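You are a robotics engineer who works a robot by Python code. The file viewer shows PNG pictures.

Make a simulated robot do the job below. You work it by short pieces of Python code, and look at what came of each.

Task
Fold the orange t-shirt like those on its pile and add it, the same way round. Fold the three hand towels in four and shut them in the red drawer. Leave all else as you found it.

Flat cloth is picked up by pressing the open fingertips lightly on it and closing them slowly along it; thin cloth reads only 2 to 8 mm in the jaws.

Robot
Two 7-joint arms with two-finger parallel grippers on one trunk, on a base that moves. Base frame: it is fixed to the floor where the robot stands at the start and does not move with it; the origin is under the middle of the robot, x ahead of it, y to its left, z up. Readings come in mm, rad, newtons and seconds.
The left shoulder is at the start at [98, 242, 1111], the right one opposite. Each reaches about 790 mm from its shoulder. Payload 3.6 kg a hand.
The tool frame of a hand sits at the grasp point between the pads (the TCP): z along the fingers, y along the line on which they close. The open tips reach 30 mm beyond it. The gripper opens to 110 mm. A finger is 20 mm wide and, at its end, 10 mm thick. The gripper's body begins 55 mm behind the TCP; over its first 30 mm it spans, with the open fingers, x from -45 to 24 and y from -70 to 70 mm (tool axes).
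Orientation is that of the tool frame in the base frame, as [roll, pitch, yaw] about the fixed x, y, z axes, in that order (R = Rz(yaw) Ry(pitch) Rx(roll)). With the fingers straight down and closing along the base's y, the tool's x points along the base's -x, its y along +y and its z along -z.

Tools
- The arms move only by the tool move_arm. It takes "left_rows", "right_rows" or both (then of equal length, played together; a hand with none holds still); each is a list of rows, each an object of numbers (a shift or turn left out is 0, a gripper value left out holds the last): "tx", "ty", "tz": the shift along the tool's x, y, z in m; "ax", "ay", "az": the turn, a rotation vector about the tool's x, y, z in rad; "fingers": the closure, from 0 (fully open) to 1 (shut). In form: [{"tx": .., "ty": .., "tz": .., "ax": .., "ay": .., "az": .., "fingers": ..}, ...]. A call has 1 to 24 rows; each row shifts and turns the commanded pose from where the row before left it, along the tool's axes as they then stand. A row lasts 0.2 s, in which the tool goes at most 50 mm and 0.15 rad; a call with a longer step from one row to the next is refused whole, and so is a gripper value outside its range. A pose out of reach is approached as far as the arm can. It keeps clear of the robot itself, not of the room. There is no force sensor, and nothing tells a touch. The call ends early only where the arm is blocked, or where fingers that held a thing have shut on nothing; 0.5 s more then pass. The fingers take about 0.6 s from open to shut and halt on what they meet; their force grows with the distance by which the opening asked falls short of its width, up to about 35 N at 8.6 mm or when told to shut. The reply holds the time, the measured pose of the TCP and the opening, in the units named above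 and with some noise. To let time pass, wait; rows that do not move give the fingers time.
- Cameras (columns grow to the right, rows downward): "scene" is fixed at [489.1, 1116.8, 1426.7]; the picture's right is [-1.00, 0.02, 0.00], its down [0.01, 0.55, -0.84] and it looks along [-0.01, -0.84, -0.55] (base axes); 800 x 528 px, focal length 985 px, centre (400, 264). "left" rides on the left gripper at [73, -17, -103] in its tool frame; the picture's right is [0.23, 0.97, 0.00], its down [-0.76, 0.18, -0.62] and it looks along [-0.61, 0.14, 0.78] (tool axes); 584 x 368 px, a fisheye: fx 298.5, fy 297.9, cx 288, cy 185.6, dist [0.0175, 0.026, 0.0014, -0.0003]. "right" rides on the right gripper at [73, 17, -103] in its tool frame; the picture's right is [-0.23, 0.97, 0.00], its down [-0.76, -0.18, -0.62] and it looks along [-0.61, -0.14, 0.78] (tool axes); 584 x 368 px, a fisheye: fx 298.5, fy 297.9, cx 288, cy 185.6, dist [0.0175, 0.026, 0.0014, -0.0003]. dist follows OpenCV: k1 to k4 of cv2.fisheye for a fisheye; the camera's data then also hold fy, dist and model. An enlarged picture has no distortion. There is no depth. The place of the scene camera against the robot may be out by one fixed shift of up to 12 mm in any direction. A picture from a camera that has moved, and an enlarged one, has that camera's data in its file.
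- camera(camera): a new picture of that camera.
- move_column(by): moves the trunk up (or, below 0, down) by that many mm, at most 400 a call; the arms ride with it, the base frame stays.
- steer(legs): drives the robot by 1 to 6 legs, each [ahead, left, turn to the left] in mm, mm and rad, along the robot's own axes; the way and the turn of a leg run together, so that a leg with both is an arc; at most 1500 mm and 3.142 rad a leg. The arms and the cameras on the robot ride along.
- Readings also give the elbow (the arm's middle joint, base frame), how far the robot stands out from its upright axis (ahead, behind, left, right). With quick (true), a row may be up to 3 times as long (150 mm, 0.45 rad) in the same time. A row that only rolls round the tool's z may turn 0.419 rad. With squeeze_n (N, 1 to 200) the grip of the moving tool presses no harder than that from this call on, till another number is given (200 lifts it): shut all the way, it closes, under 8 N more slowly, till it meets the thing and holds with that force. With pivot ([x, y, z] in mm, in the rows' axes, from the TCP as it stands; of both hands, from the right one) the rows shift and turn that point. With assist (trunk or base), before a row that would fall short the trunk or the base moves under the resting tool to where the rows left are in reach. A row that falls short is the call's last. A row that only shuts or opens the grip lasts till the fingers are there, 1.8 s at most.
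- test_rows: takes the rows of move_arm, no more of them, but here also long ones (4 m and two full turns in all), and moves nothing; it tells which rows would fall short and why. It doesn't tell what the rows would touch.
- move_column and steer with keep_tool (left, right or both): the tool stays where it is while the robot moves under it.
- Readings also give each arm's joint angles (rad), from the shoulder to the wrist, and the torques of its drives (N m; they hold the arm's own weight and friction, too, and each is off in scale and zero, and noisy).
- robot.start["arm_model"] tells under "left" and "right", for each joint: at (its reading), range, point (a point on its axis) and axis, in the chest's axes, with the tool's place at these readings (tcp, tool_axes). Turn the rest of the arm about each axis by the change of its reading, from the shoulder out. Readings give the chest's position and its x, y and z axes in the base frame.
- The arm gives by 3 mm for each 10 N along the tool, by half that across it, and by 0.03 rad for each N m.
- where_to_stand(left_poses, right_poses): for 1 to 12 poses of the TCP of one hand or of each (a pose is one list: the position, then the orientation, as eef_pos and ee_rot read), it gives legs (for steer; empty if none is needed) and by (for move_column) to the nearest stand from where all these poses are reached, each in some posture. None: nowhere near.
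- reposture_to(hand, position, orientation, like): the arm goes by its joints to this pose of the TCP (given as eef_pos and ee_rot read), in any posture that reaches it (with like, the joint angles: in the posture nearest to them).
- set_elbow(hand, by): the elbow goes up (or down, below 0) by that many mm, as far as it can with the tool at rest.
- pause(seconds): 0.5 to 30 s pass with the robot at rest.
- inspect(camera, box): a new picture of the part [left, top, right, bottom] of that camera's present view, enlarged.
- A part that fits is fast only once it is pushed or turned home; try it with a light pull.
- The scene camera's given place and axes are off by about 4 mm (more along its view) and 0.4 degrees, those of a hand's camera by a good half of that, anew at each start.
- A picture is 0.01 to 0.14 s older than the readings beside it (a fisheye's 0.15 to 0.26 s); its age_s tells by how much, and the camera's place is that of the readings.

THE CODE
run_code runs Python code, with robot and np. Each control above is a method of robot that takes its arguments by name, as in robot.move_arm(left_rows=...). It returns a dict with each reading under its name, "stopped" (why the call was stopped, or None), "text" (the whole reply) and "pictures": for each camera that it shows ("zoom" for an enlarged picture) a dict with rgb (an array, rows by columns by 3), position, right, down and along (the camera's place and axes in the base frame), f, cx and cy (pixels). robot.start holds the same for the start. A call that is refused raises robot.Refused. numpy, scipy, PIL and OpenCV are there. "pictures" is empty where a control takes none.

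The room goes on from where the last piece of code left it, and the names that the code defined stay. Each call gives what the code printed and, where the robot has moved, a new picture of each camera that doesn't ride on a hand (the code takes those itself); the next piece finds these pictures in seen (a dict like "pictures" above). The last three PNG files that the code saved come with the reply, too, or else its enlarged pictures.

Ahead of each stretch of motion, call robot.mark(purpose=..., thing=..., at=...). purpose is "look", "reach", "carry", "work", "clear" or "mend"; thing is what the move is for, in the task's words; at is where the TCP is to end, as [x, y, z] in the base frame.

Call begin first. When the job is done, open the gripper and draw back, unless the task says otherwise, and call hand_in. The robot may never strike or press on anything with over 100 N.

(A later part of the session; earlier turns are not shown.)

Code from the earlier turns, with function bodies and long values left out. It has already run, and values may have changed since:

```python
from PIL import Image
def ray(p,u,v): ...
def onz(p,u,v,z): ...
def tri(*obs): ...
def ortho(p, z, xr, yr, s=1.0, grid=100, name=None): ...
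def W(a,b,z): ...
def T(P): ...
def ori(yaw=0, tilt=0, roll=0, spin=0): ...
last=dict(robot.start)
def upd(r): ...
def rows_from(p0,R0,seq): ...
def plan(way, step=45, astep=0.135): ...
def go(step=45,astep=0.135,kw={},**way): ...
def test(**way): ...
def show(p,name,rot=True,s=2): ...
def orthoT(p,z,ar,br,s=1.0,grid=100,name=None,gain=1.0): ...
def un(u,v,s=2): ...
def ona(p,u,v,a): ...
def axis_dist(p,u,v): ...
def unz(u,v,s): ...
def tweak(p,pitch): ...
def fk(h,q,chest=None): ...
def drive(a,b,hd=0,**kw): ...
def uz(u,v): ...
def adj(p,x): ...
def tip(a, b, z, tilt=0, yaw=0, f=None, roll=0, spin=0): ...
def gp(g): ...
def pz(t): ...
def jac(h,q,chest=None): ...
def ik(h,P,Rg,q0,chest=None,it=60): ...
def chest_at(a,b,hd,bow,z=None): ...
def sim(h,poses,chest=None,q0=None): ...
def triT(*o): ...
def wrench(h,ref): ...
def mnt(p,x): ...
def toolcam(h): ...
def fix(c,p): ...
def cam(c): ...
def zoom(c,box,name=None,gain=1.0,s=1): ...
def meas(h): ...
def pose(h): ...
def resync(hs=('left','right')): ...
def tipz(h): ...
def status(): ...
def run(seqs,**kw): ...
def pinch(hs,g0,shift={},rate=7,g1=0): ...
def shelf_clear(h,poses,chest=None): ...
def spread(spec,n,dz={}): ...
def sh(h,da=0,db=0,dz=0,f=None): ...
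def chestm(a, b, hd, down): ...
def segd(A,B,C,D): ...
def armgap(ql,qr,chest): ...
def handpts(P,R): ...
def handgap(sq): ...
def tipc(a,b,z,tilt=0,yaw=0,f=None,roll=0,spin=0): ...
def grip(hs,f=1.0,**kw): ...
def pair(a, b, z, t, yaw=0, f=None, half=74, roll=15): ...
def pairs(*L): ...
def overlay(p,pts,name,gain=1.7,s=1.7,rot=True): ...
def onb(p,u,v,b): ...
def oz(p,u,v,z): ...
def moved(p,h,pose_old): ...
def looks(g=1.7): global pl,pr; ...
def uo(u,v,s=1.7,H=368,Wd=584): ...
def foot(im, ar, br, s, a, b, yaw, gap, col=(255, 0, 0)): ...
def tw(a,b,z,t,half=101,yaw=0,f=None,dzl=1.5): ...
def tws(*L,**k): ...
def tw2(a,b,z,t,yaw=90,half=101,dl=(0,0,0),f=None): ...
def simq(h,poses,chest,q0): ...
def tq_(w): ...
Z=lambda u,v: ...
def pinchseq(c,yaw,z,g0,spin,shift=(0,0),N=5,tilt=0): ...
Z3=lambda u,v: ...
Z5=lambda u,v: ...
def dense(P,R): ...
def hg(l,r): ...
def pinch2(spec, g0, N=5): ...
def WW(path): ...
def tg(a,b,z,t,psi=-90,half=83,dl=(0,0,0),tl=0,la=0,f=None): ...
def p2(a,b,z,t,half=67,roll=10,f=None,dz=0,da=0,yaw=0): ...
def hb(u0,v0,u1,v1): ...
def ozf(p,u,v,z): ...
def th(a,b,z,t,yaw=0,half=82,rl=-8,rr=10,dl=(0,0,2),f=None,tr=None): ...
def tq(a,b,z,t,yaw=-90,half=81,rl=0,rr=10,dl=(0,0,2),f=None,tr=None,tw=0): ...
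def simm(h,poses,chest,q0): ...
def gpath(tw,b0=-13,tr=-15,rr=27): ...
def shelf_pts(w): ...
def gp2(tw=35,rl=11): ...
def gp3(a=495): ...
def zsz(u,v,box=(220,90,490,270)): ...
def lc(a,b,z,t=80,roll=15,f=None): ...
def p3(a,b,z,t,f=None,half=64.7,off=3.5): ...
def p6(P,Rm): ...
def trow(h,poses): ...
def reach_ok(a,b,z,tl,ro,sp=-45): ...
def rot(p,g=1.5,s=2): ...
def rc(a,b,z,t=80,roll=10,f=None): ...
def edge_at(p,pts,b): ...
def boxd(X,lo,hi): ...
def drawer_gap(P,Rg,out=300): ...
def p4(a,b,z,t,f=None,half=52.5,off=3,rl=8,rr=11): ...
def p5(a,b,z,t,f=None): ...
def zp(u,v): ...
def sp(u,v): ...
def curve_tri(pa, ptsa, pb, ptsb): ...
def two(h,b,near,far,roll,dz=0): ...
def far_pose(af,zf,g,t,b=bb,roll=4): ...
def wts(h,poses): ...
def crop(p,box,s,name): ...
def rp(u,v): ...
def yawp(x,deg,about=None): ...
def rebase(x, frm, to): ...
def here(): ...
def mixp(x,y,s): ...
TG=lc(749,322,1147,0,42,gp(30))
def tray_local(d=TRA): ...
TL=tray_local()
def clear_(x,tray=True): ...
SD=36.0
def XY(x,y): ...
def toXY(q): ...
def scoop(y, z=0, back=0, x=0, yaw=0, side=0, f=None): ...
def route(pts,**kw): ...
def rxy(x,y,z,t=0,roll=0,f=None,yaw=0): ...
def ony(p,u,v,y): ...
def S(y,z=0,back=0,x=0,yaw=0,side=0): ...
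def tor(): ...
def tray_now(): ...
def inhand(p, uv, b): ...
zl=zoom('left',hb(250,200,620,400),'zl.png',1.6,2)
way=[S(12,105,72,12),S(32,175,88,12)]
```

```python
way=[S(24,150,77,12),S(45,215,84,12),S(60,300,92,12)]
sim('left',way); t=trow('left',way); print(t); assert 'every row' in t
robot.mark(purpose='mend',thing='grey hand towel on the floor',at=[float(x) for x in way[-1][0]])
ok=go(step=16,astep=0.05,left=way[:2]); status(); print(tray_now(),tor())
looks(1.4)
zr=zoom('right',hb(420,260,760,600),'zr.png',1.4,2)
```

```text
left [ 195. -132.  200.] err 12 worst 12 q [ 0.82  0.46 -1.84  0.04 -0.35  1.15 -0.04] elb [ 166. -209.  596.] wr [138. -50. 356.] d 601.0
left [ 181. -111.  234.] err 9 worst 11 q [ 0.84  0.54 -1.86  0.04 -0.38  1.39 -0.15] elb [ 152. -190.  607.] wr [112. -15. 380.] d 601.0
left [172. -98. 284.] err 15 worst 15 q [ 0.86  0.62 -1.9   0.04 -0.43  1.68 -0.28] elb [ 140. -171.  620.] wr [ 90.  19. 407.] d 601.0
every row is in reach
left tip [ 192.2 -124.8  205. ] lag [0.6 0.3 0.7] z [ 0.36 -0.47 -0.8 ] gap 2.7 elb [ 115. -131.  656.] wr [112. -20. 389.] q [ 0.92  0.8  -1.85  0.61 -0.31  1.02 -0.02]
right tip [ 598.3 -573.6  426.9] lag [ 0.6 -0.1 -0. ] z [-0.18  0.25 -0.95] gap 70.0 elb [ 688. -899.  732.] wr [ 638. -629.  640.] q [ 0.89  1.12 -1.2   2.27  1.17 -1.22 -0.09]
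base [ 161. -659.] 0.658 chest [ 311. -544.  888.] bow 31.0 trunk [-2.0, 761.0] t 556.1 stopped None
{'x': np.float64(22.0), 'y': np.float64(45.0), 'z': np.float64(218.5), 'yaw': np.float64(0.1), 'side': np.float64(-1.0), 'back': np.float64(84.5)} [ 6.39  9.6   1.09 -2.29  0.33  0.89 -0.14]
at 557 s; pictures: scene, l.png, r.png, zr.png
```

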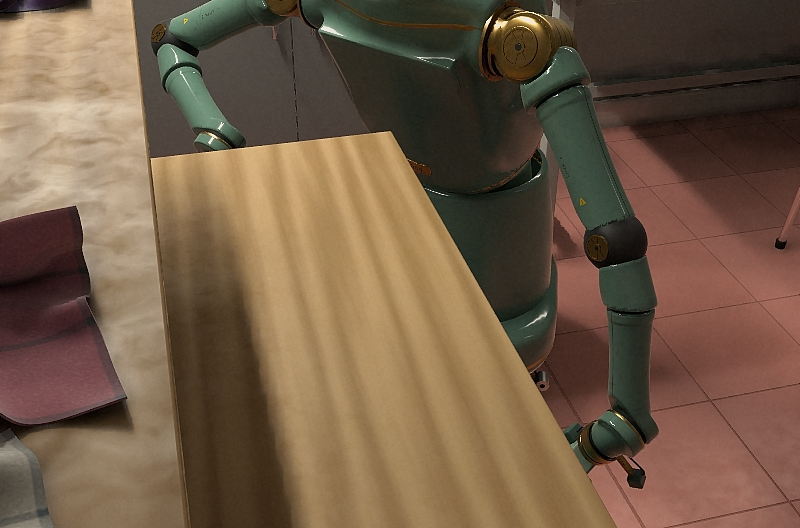

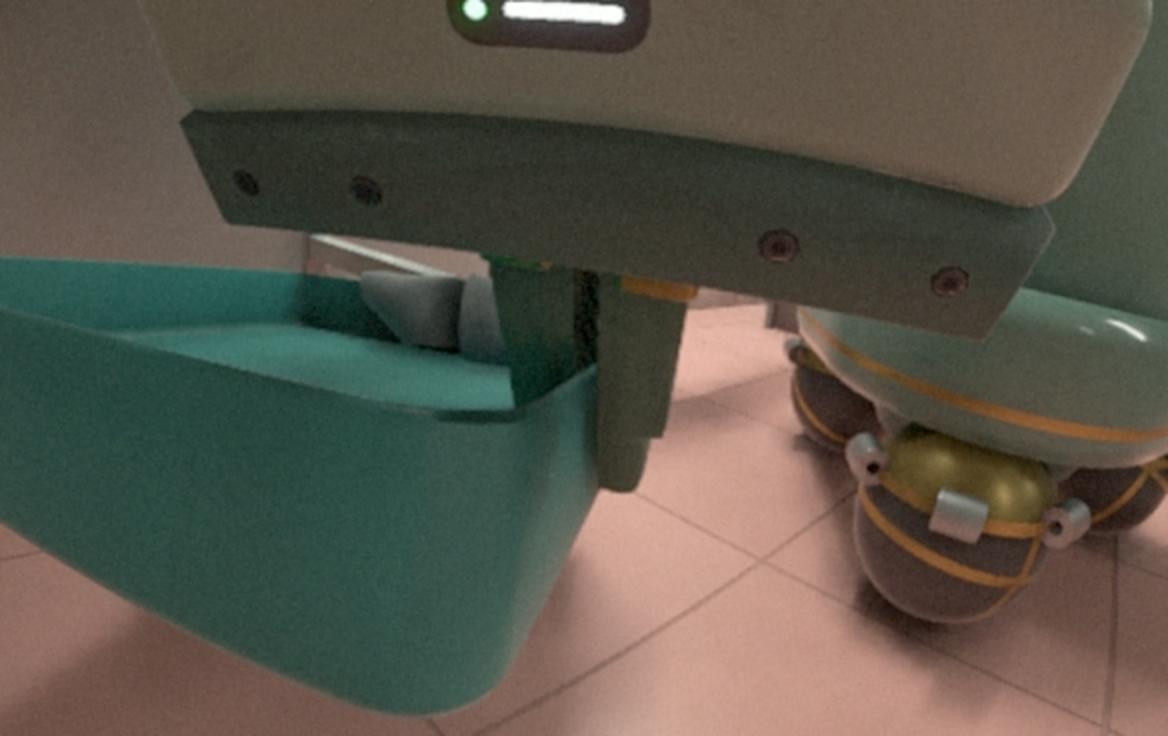

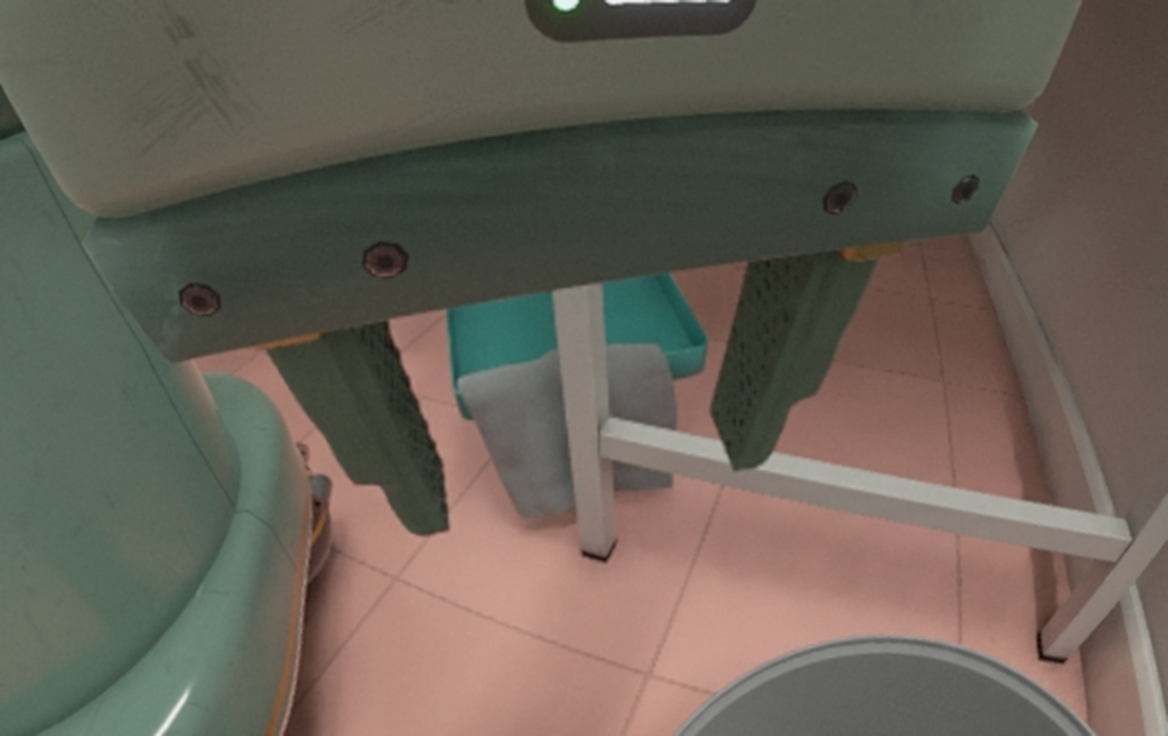

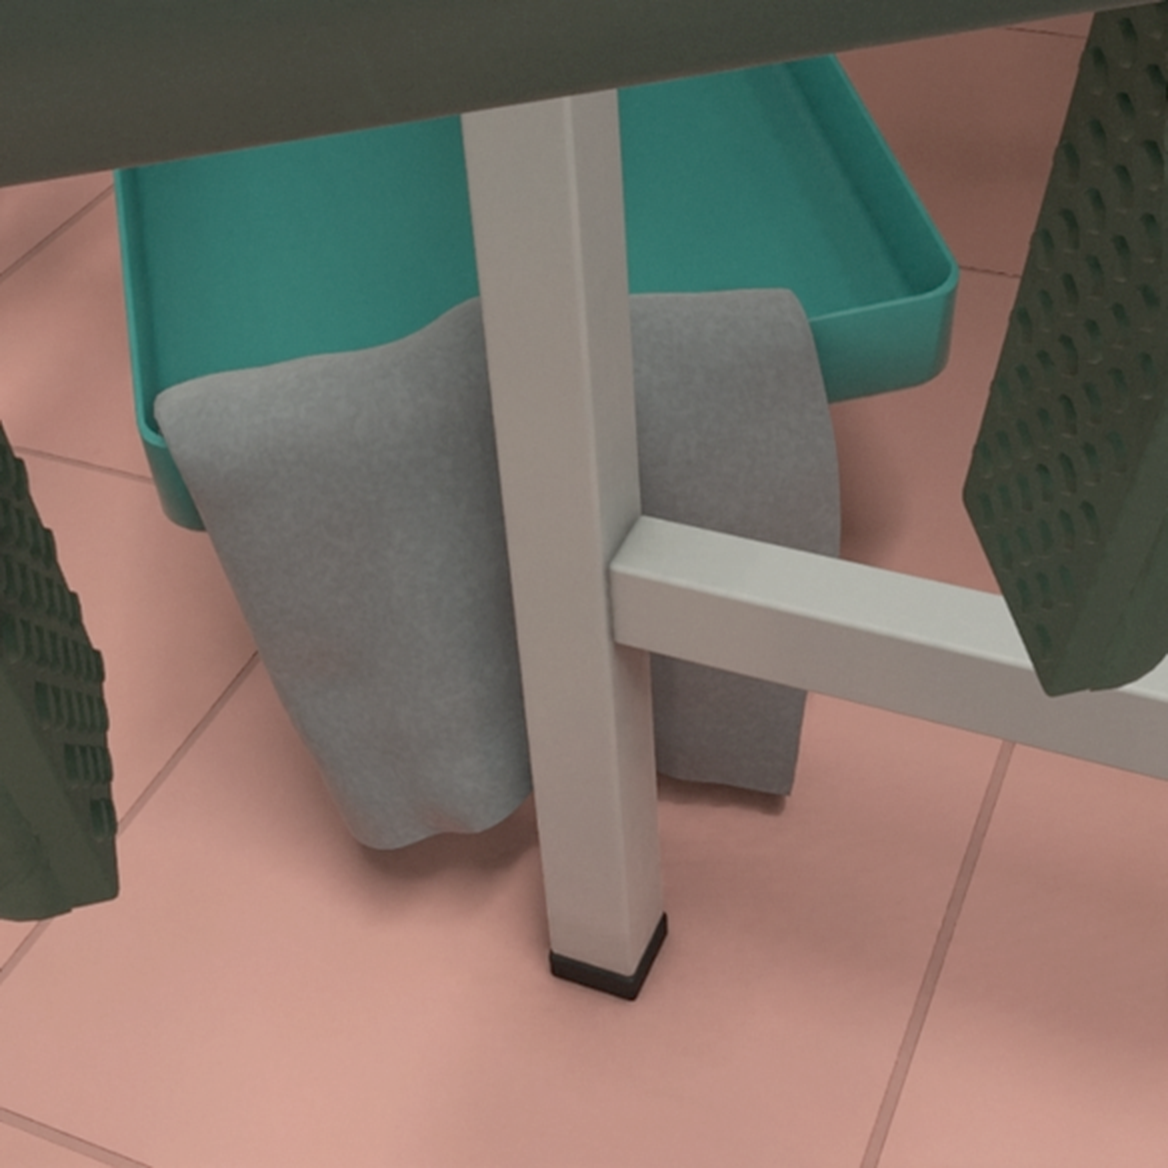

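```python
zr_b=zoom('right',hb(420,260,760,600))
zl_a=zoom('left',hb(250,200,620,400),'zl.png',1.6,2)
Image.fromarray(np.hstack([zr['rgb'][::-1,::-1],zr_b['rgb'][::-1,::-1]])).save('c.png')
```

```text
at 558 s; pictures: zl.png, c.png
```

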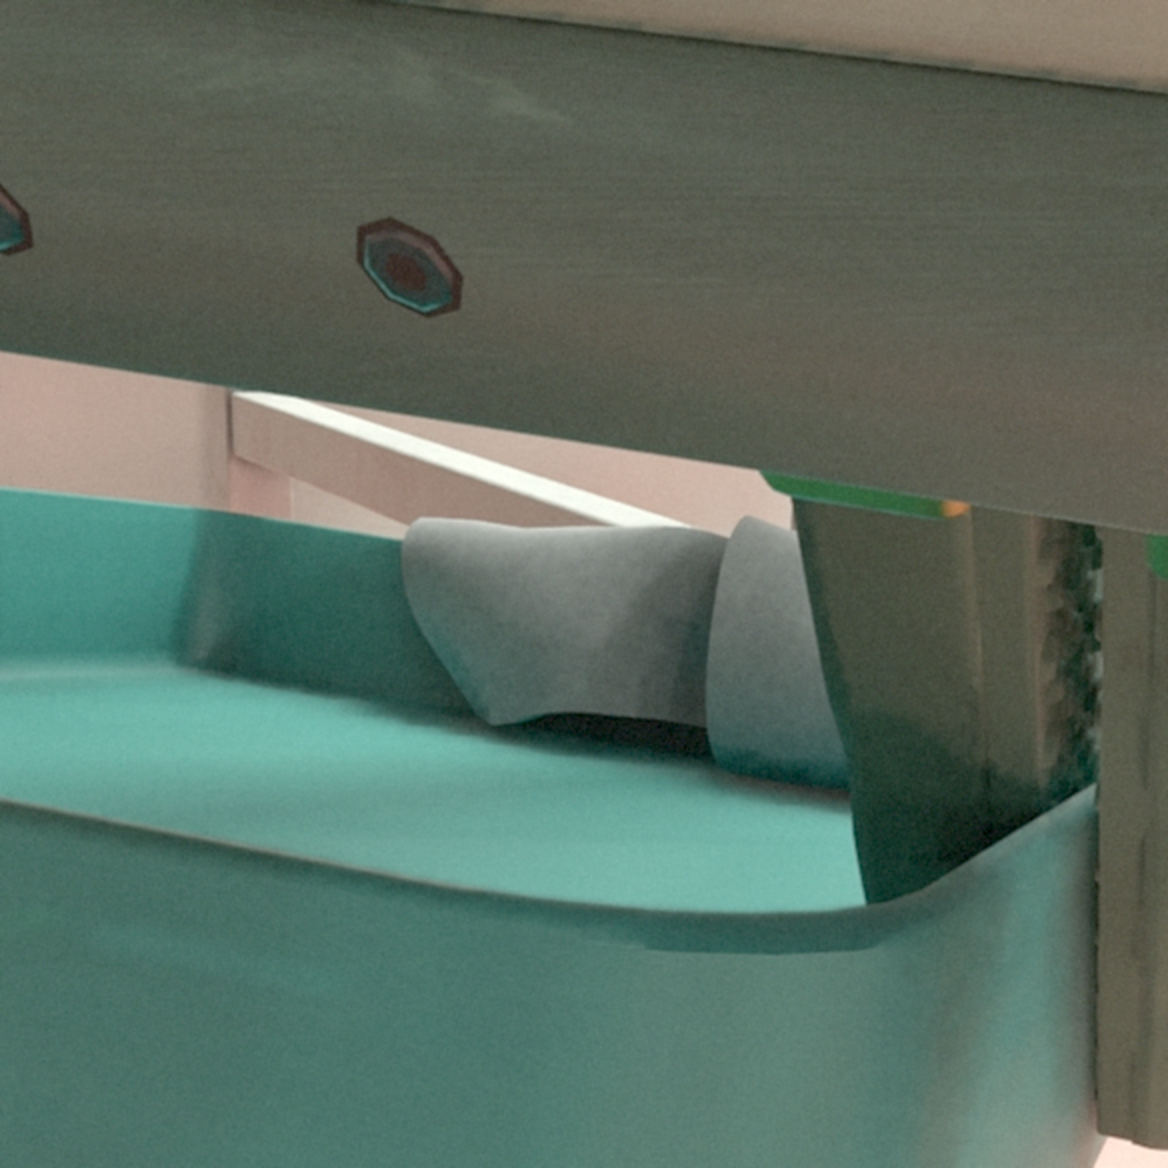

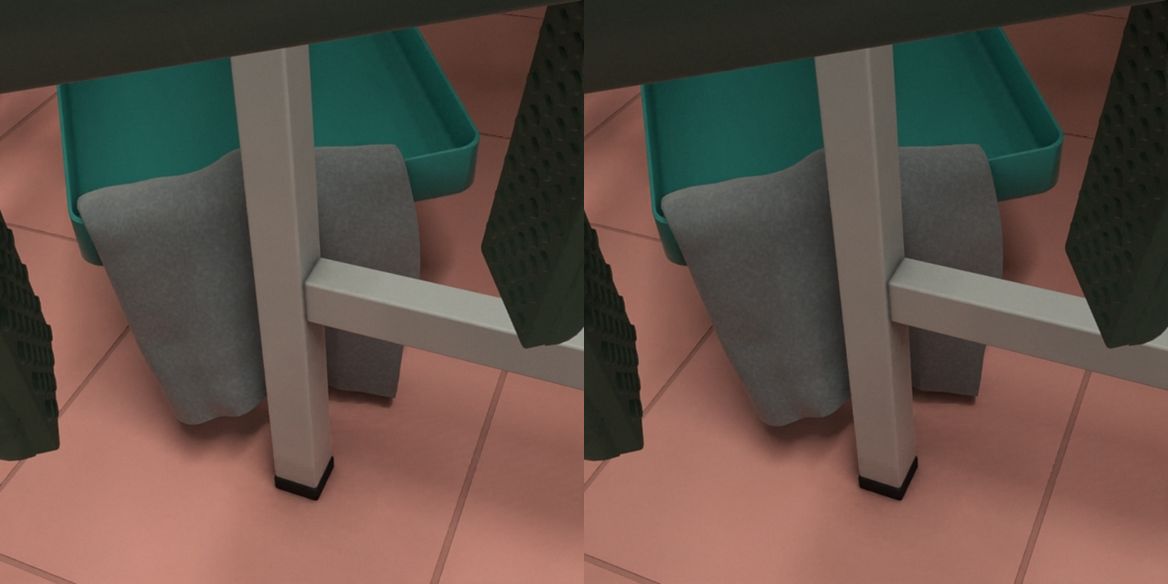

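```python
def rh(x,y,z,tilt,hd,f=None,roll=0,spin=0):
    a,b=XY(x,y); return tipc(a,b,z,tilt,yaw=SD+hd,roll=roll,spin=spin,f=f)
# cloth's near edge, measured on its hanging plane
for uv in [(160,420),(230,580),(300,720),(365,842),(800,310),(838,500),(790,793)]: print(ony(zr,*zp(*uv),52))
LH=S(150,490,90,-5,20)
RG=rh(-52,128,365,68,48,gp(80)); RP=rh(-105,70,388,68,48,gp(80))
R1=rh(-105,-130,410,42,62,gp(80))
print('left',trow('left',[LH])); sim('left',[LH]); print(clear_(LH))
print('right',trow('right',[R1,RP,RG])); sim('right',[R1,RP,RG]); print([clear_(x,False) for x in (R1,RP,RG)])
def tray_gap(l,r): return round(float(np.linalg.norm((l[0]+TL@l[1].T)[:,None]-dense(*r[:2])[None],axis=2).min()))
print(tray_gap(LH,RP),tray_gap(LH,RG))
```

```text
[-105.1   52.   213.8]
[-95.8  52.  148.7]
[-83.8  52.   83.4]
[-70.7  52.   19.1]
[ 94.5  52.  211.2]
[106.9  52.  132.2]
[87.8 52.  -3.7]
left every row is in reach
left [  75. -129.  483.] err 0 worst 0 q [ 0.89  1.77 -1.82  1.73 -0.07  0.86 -0.08] elb [ -29. -109.  909.] wr [-31. -60. 624.] d 434.0
({'table': 261, 'drawer': 153, 'handle': 196, 'shelf': 690, 'leg': 111, 'bar': 256}, 446)
right right hand would fall short: row 2, 3 (row 2: the arm would meet the robot's body; short by 89.0 mm and 0.227 rad; no clear posture reaches the last pose from here; it does with the base 0.0 mm ahead and 100.0 to the left; it does with the tool turned by [-0.262, -0.035, 0.0] rad about the base axes; with assist the robot looks for a place from which the rows are in reach)
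right [ 436. -478.  432.] err 0 worst 0 q [ 0.36  0.63 -1.16  2.18  0.15 -0.95  0.51] elb [ 543. -876.  613.] wr [ 454. -604.  573.] d 329.0
right [ 313. -324.  399.] err 0 worst 0 q [-0.19 -0.4  -0.5   1.38 -1.42  0.29  0.44] elb [ 258. -723.  650.] wr [ 295. -499.  470.] d 499.0
right [ 322. -246.  376.] err 1 worst 1 q [ 0.2  -0.4  -0.71  1.01  0.22  0.2  -0.86] elb [ 330. -661.  607.] wr [ 304. -421.  447.] d 554.0
[({'table': 277, 'drawer': 256, 'handle': 386, 'shelf': 618, 'leg': 158, 'bar': 240}, 410), ({'table': 287, 'drawer': 215, 'handle': 316, 'shelf': 726, 'leg': 78, 'bar': 205}, 356), ({'table': 295, 'drawer': 204, 'handle': 287, 'shelf': 741, 'leg': 35, 'bar': 160}, 333)]
70 13
at 558 s; pictures: scene
```

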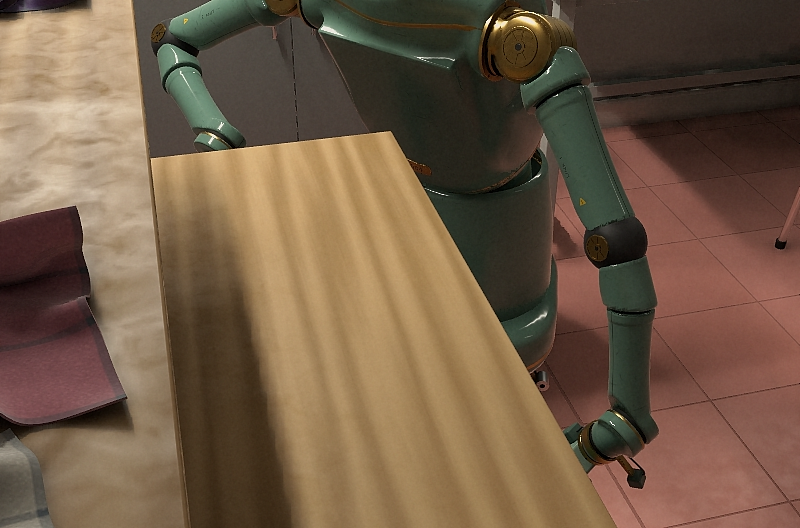

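```python
B3=(*XY(-540,110),SD+1.7); print(B3)
cp,ca=np.array(last['chest position']),np.array(last['chest axes']).T
b0=here(); ch3=(cp+W(B3[0]-b0[0],B3[1]-b0[1],0),ca)
Rn=rebase(meas('right')+(None,),b0,B3); print(toXY(T(Rn[0])),clear_(Rn,False))
ql=sim('left',[meas('left')],ch3)
LH=S(90,400,88,12); sim('left',[LH],ch3,ql)
RG=rh(-58,102,268,64,18,gp(70)); RP=rh(-125,80,300,64,18,gp(70))
R1=rh(-140,0,370,35,50,gp(70))
sim('right',[R1,RP,RG],ch3); print([clear_(x,False) for x in (R1,RP,RG)],tray_gap(LH,RP),tray_gap(LH,RG))
print(trow('right',[rebase(x,B3,b0) for x in (R1,RP,RG)]))
```

```text
(np.float64(-59.52555471464366), np.float64(-519.4121668566913), 37.7)
[-136.  -88.  458.] ({'table': 189, 'drawer': 152, 'handle': 276, 'shelf': 613, 'leg': 81, 'bar': 252}, 430)
left [ 181. -111.  235.] err 0 worst 0 q [ 1.22  0.55 -2.07  1.07 -0.27  0.33  0.64] elb [  1.  10. 653.] wr [113. -21. 388.] d 546.0
left [154. -74. 402.] err 0 worst 0 q [ 1.8   0.94 -2.44  1.79 -0.31  0.21  0.83] elb [-48.  99. 796.] wr [ 81.  24. 547.] d 421.0
right [ 328. -390.  395.] err 0 worst 0 q [ 0.38  0.83 -1.    2.11  0.27 -0.86  0.62] elb [ 366. -767.  650.] wr [ 320. -499.  550.] d 346.0
right [ 278. -322.  313.] err 0 worst 0 q [-0.1  -0.4   0.03  1.36 -1.04  0.5   0.2 ] elb [  60. -583.  631.] wr [ 178. -460.  396.] d 504.0
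right [ 319. -264.  281.] err 0 worst 0 q [ 0.17 -0.4   0.08  1.06 -0.86  0.48  0.03] elb [ 119. -540.  599.] wr [ 219. -403.  364.] d 547.0
[({'table': 261, 'drawer': 212, 'handle': 329, 'shelf': 690, 'leg': 93, 'bar': 200}, 370), ({'table': 384, 'drawer': 311, 'handle': 384, 'shelf': 839, 'leg': 127, 'bar': 172}, 279), ({'table': 393, 'drawer': 308, 'handle': 376, 'shelf': 845, 'leg': 70, 'bar': 125}, 247)] 61 14
every row is in reach
at 558 s; pictures: scene
```

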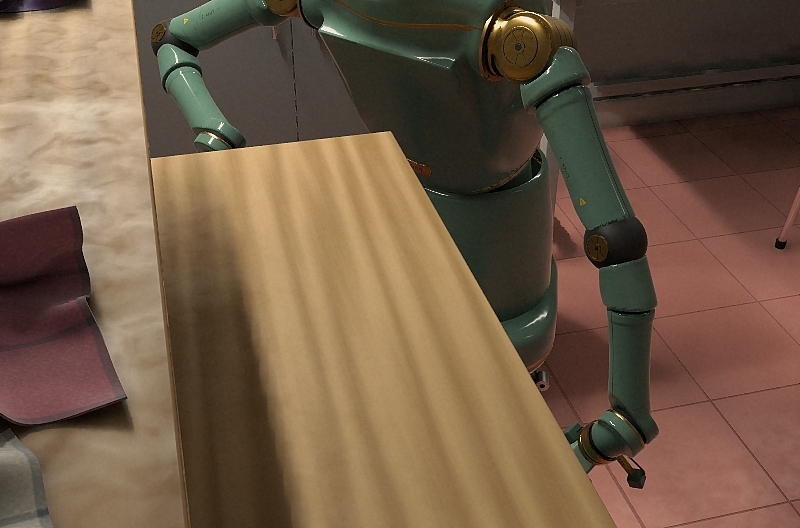

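```python
def greyfrac():
    p=zoom('left',hb(250,200,620,400)); im=p['rgb'][::-1,::-1].astype(float)[250:400,190:400]
    g=(np.abs(im[...,1]-im[...,0])<0.22*im.mean(-1))&(np.abs(im[...,1]-im[...,2])<0.22*im.mean(-1))&(im[...,0]<1.12*im[...,1])
    return round(g.mean(),3),p
g0,_=greyfrac(); print(g0)
B3=(*XY(-540,155),SD+1.7)
robot.mark(purpose='mend',thing='grey hand towel',at=[float(x) for x in RP[0]])
route([B3],keep_tool='left'); status(); print(tray_now())
g1,p1=greyfrac(); print(g1)
if g1>0.5*g0:
    L0_=meas('left')+(None,)
    sq=plan({'left':[mixp(L0_,LH,0.05),mixp(L0_,LH,0.55),mixp(L0_,LH,0.95),LH],'right':[mixp(meas('right')+(None,),R1,0.15),R1,mixp(R1,RP,0.9),RP]},[30,22,22,20],0.14)
    t=tq_(sq); print(len(sq['left']),t,min(tray_gap(l,r) for l,r in zip(sq['left'],sq['right'])),min(clear_(x,False)[0]['leg'] for x in sq['right']))
    if 'every row' in t and min(tray_gap(l,r) for l,r in zip(sq['left'],sq['right']))>25:
        ok=run(sq); status(); print(tray_now(),greyfrac()[0])
looks(1.5)
zl=zoom('left',hb(250,200,620,400),'zl.png',1.6,2)
```

```text
0.384
left tip [ 187.  -121.9  204.4] lag [0. 0. 0.] z [ 0.36 -0.47 -0.81] gap 2.7 elb [ -7.  34. 649.] wr [108. -19. 388.] q [ 1.25  0.46 -2.12  1.09 -0.25  0.24  0.74]
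right tip [ 348.8 -394.   426.5] lag [0. 0. 0.] z [-0.18  0.25 -0.95] gap 70.0 elb [ 442. -718.  732.] wr [ 389. -449.  639.] q [ 0.89  1.12 -1.2   2.27  1.17 -1.22 -0.09]
base [ -81. -483.] 0.67 chest [  61. -368.  888.] bow 31.0 trunk [-2.0, 761.0] t 564.8 stopped None
{'x': np.float64(20.0), 'y': np.float64(51.0), 'z': np.float64(216.1), 'yaw': np.float64(0.2), 'side': np.float64(-0.7), 'back': np.float64(84.2)}
0.077
at 565 s; pictures: scene, l.png, r.png, zl.png
```

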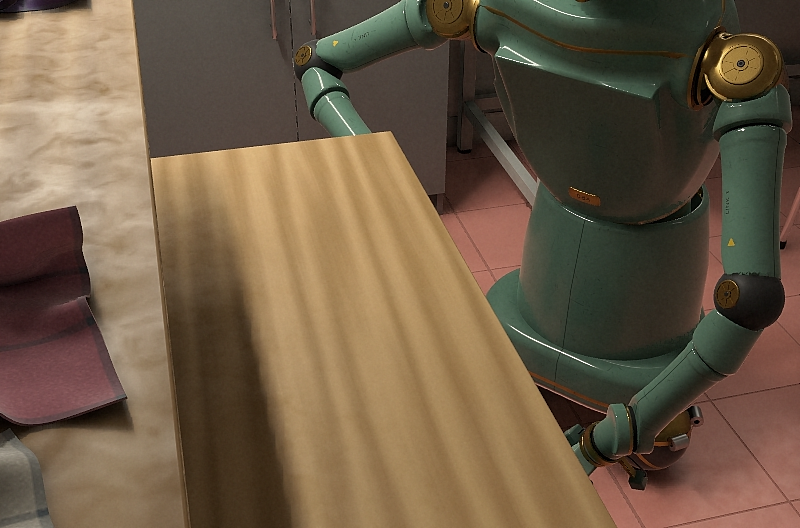

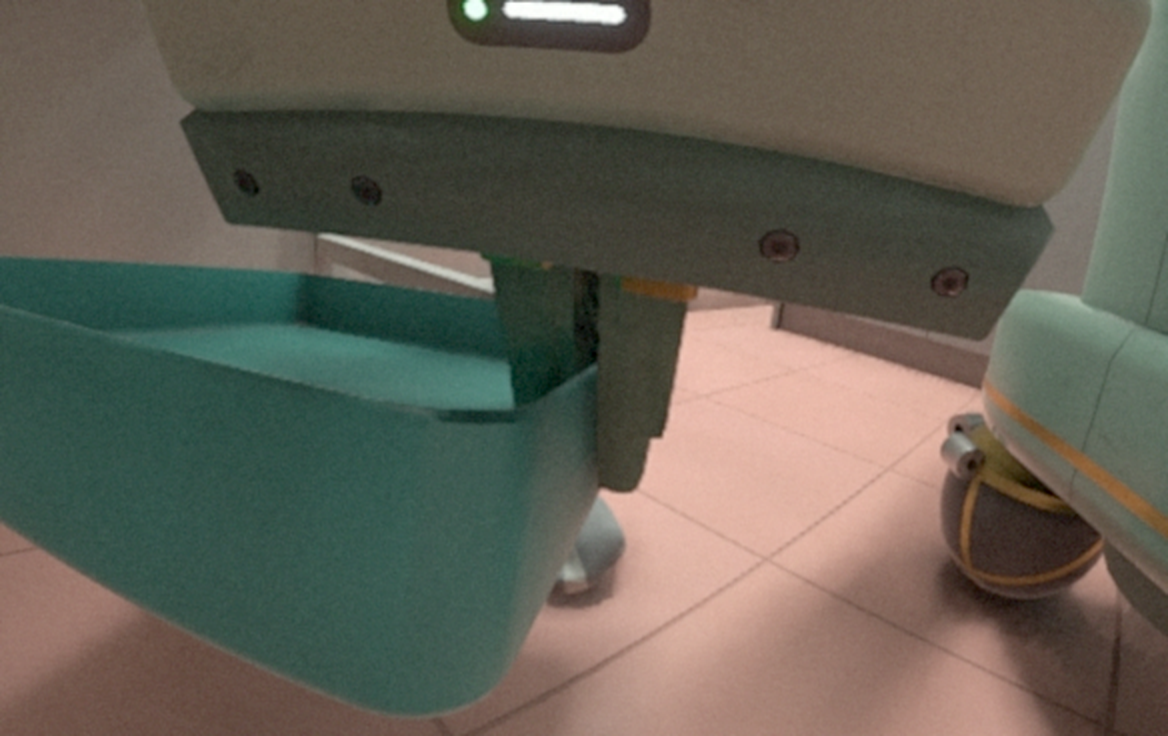

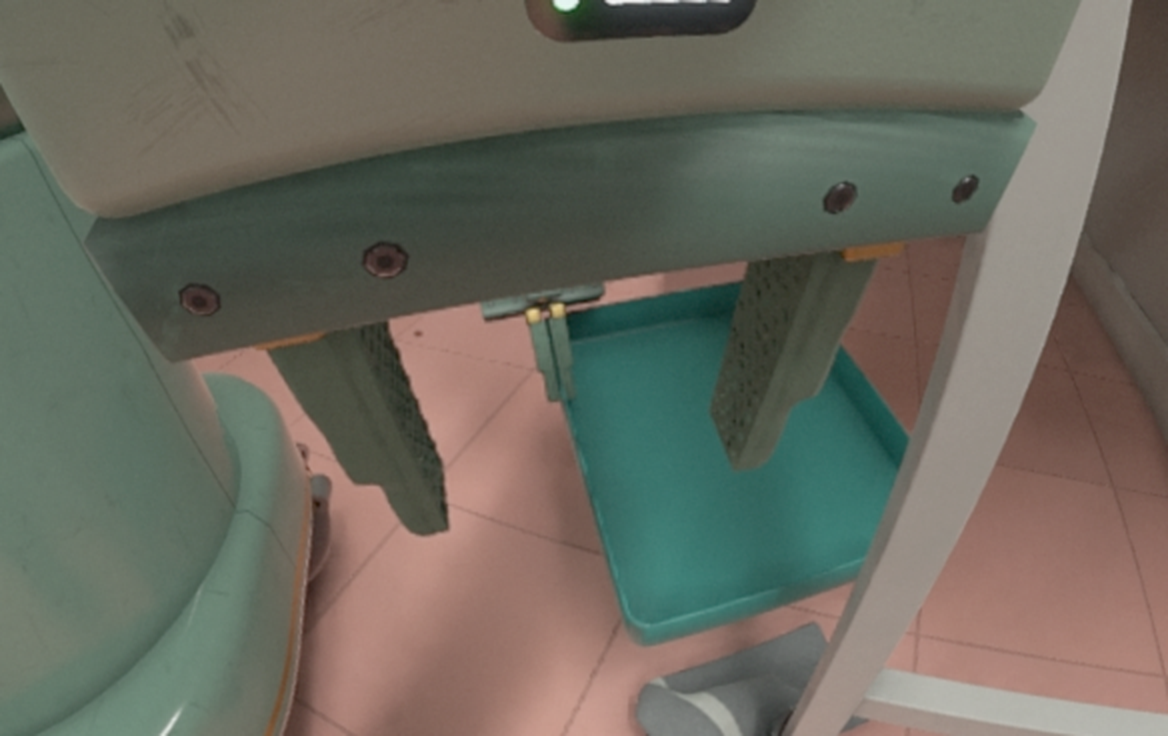

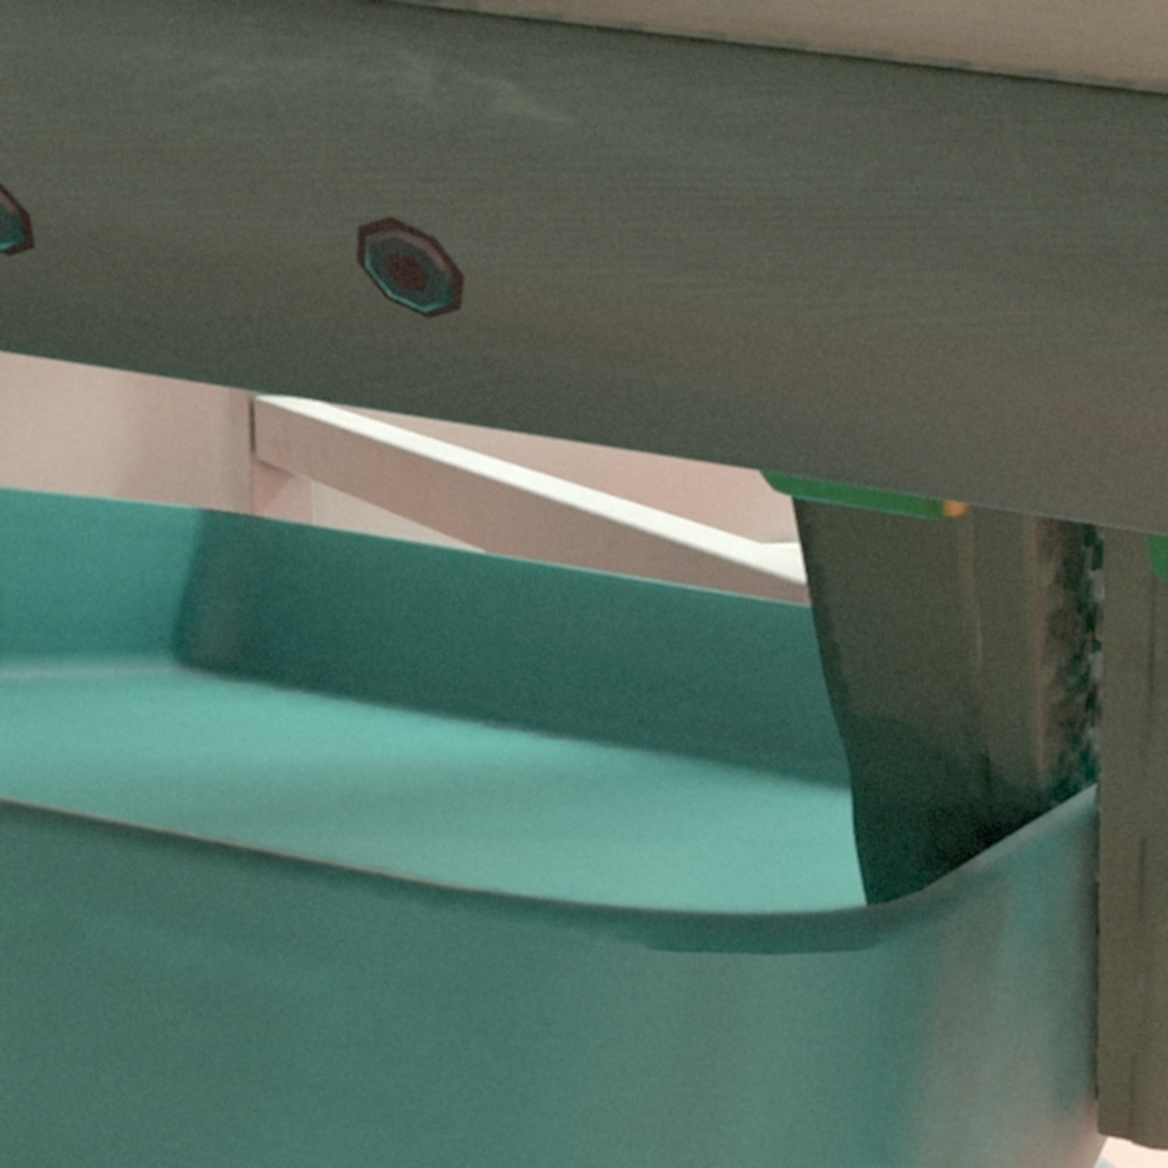

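```python
zr=zoom('right',hb(600,560,920,736),'zr.png',1.5,2)
zl=zoom('left',hb(520,460,680,640),'zl.png',1.5,2)
```

```text
at 565 s; pictures: zr.png, zl.png
```

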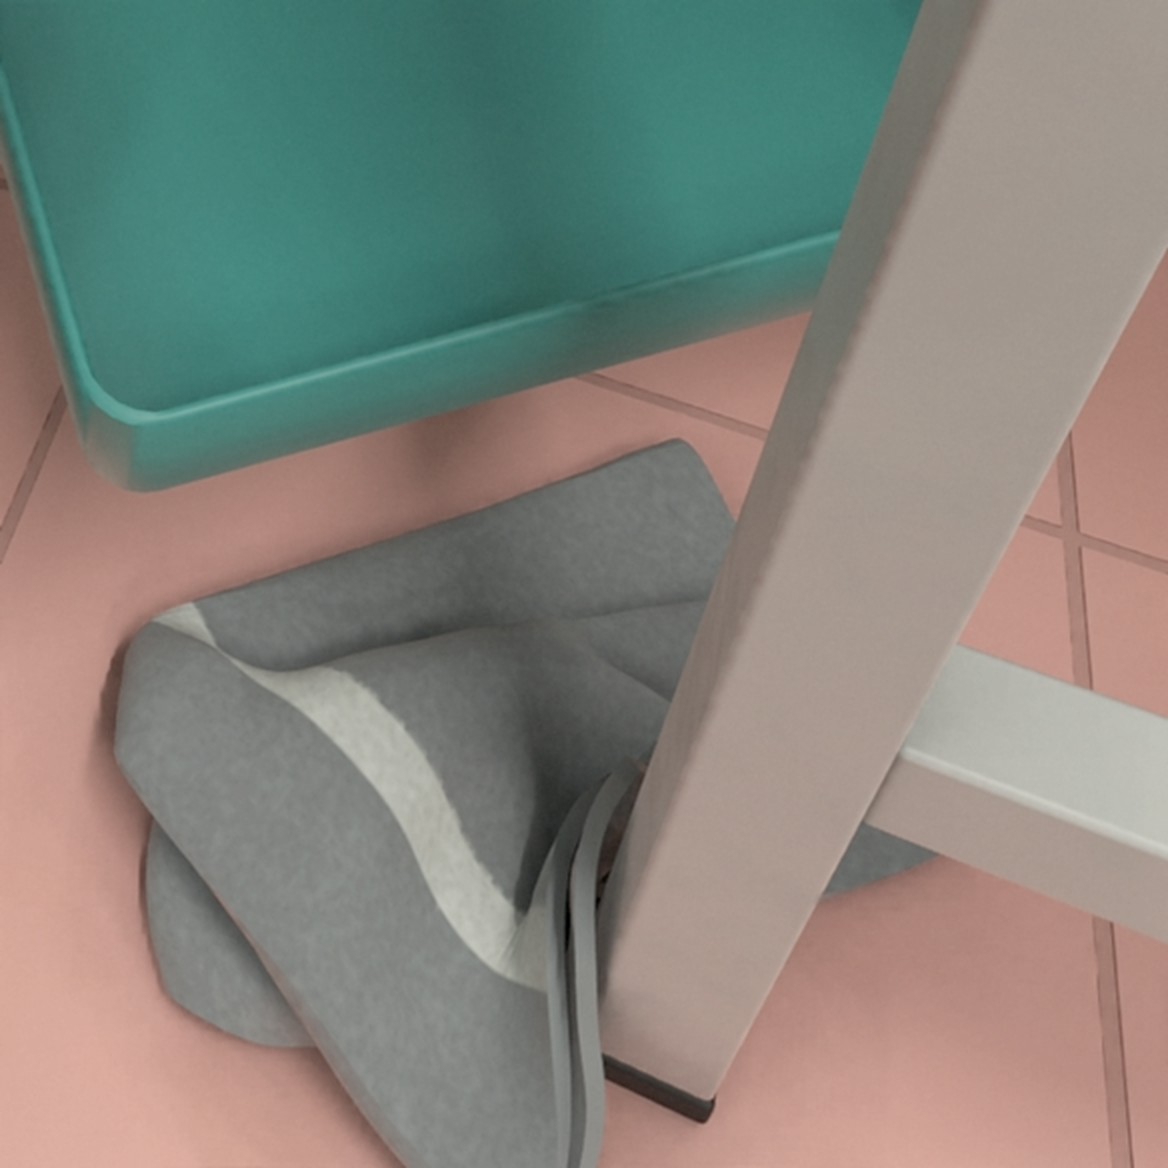

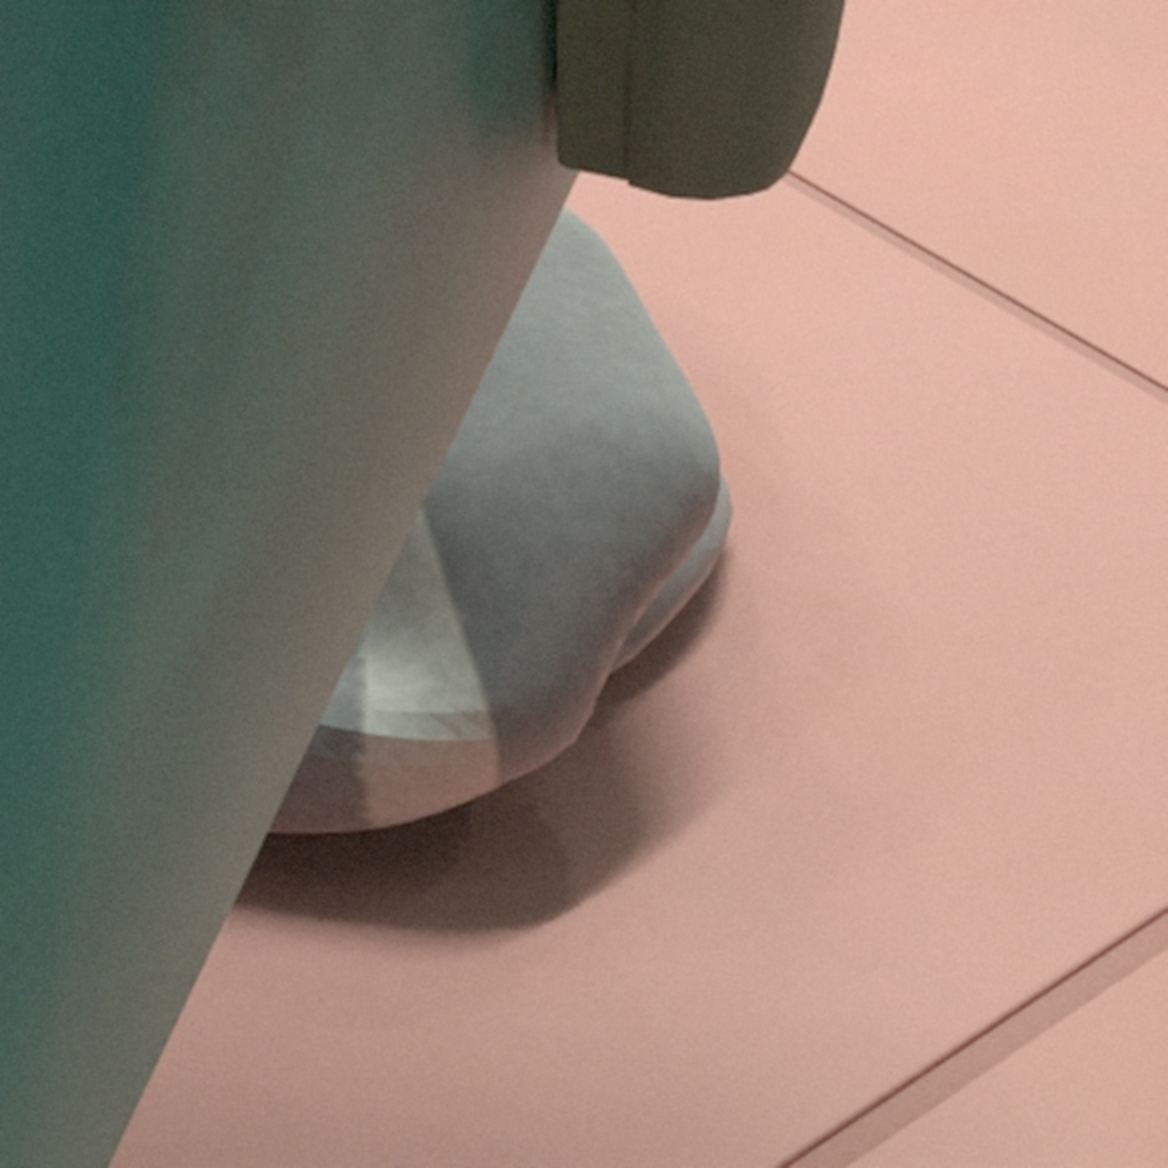

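```python
zr_a=zr
R2=rxy(-170,-120,250,8,6,gp(60))
t=trow('right',[R2]); print(t); sim('right',[R2]); assert 'every row' in t
robot.mark(purpose='mend',thing='grey hand towel on the floor',at=[float(x) for x in R2[0]])
ok=go(right=[R2]); status()
looks(1.5)
```

```text
every row is in reach
right [ 373. -493.  280.] err 0 worst 0 q [ 0.6   0.96 -1.25  1.72  0.51 -0.81 -0.15] elb [ 389. -722.  677.] wr [ 364. -524.  467.] d 435.0
left tip [ 186.9 -121.9  204.5] lag [-0.1  0.   0.1] z [ 0.36 -0.47 -0.81] gap 2.7 elb [ -7.  34. 649.] wr [108. -19. 389.] q [ 1.25  0.46 -2.12  1.09 -0.25  0.24  0.74]
right tip [ 374.  -487.8  249.3] lag [-1.1  0.2  0.4] z [ 0.05  0.17 -0.98] gap 59.9 elb [ 387. -723.  677.] wr [ 362. -525.  467.] q [ 0.59  0.96 -1.24  1.73  0.51 -0.82 -0.15]
base [ -81. -483.] 0.67 chest [  61. -368.  888.] bow 31.0 trunk [-2.0, 761.0] t 567.0 stopped None
at 567 s; pictures: scene, l.png, r.png
```

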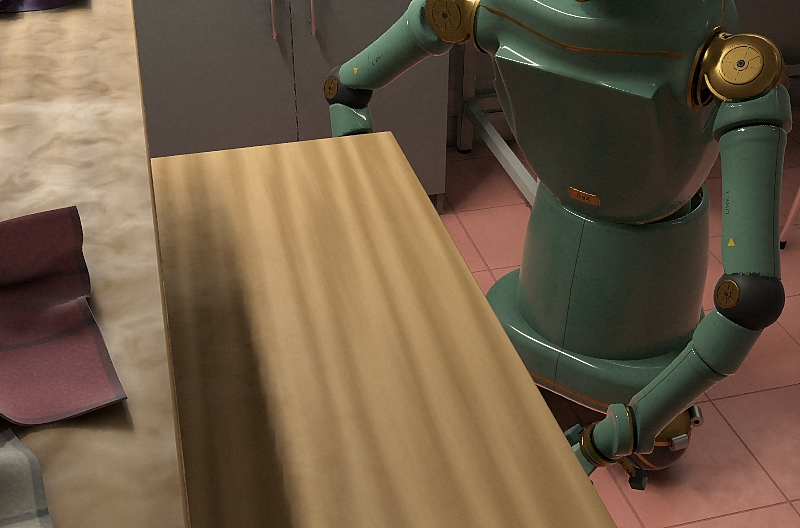

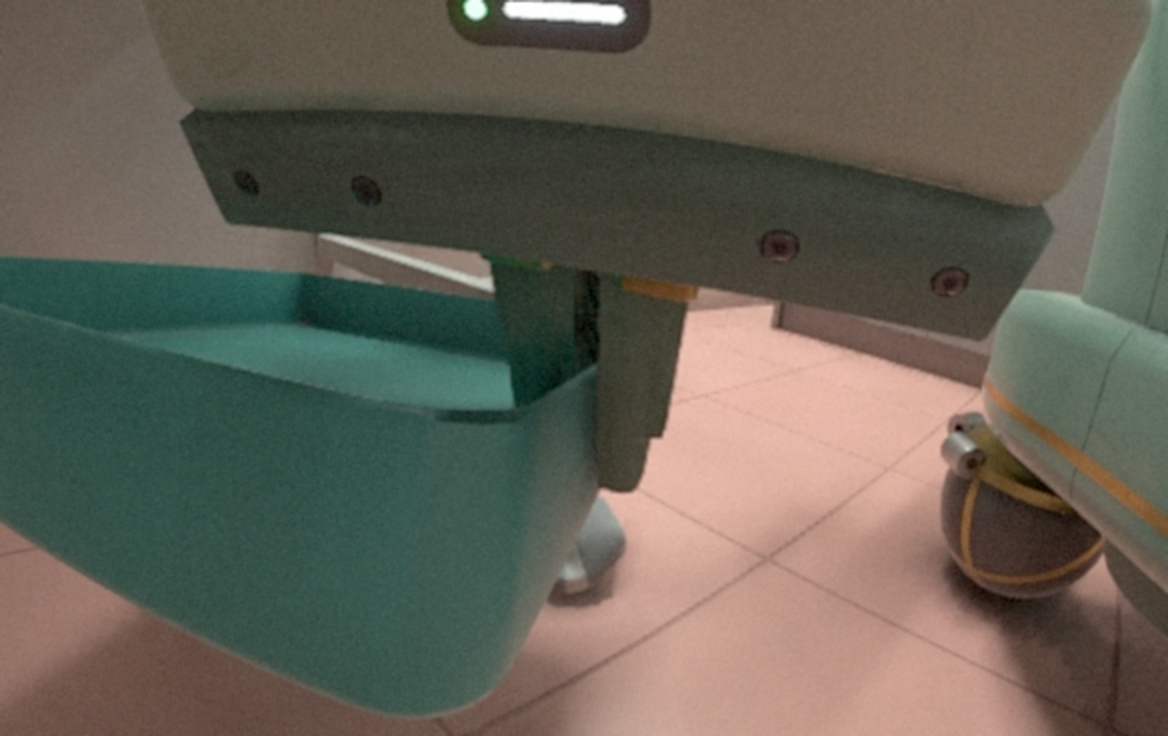

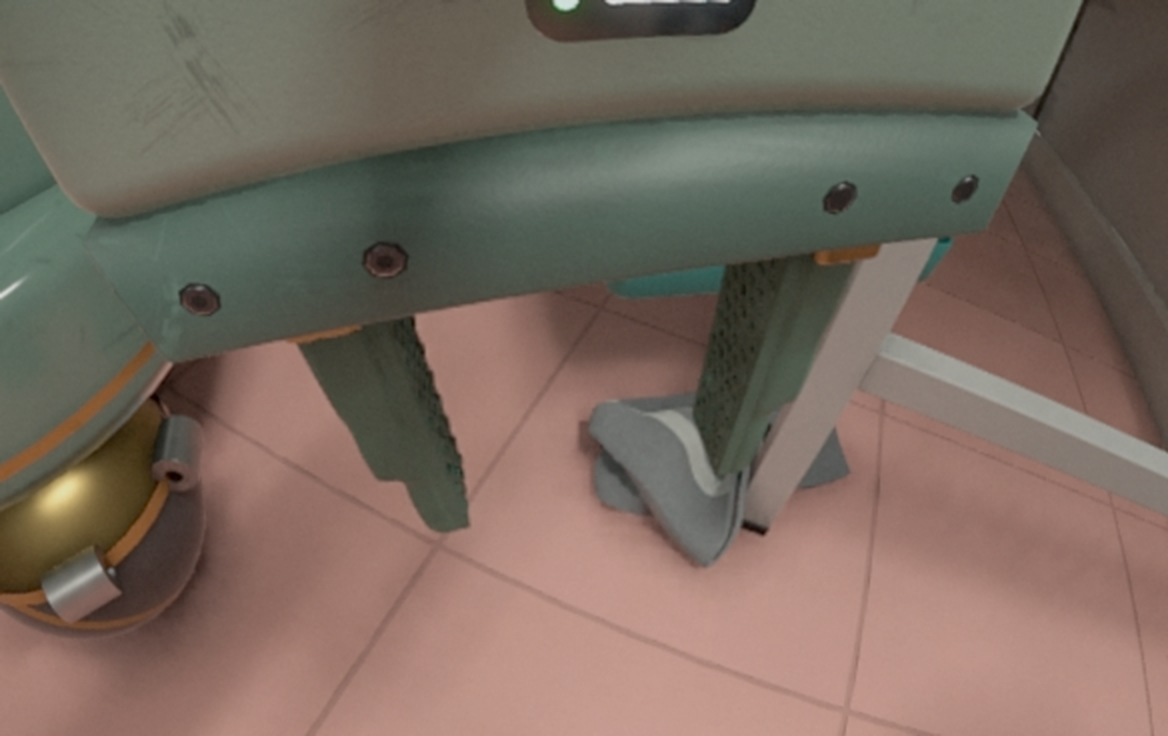

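```python
zr=zoom('right',hb(570,350,870,590),'zr.png',1.5,2)
```

```text
at 567 s; pictures: zr.png
```

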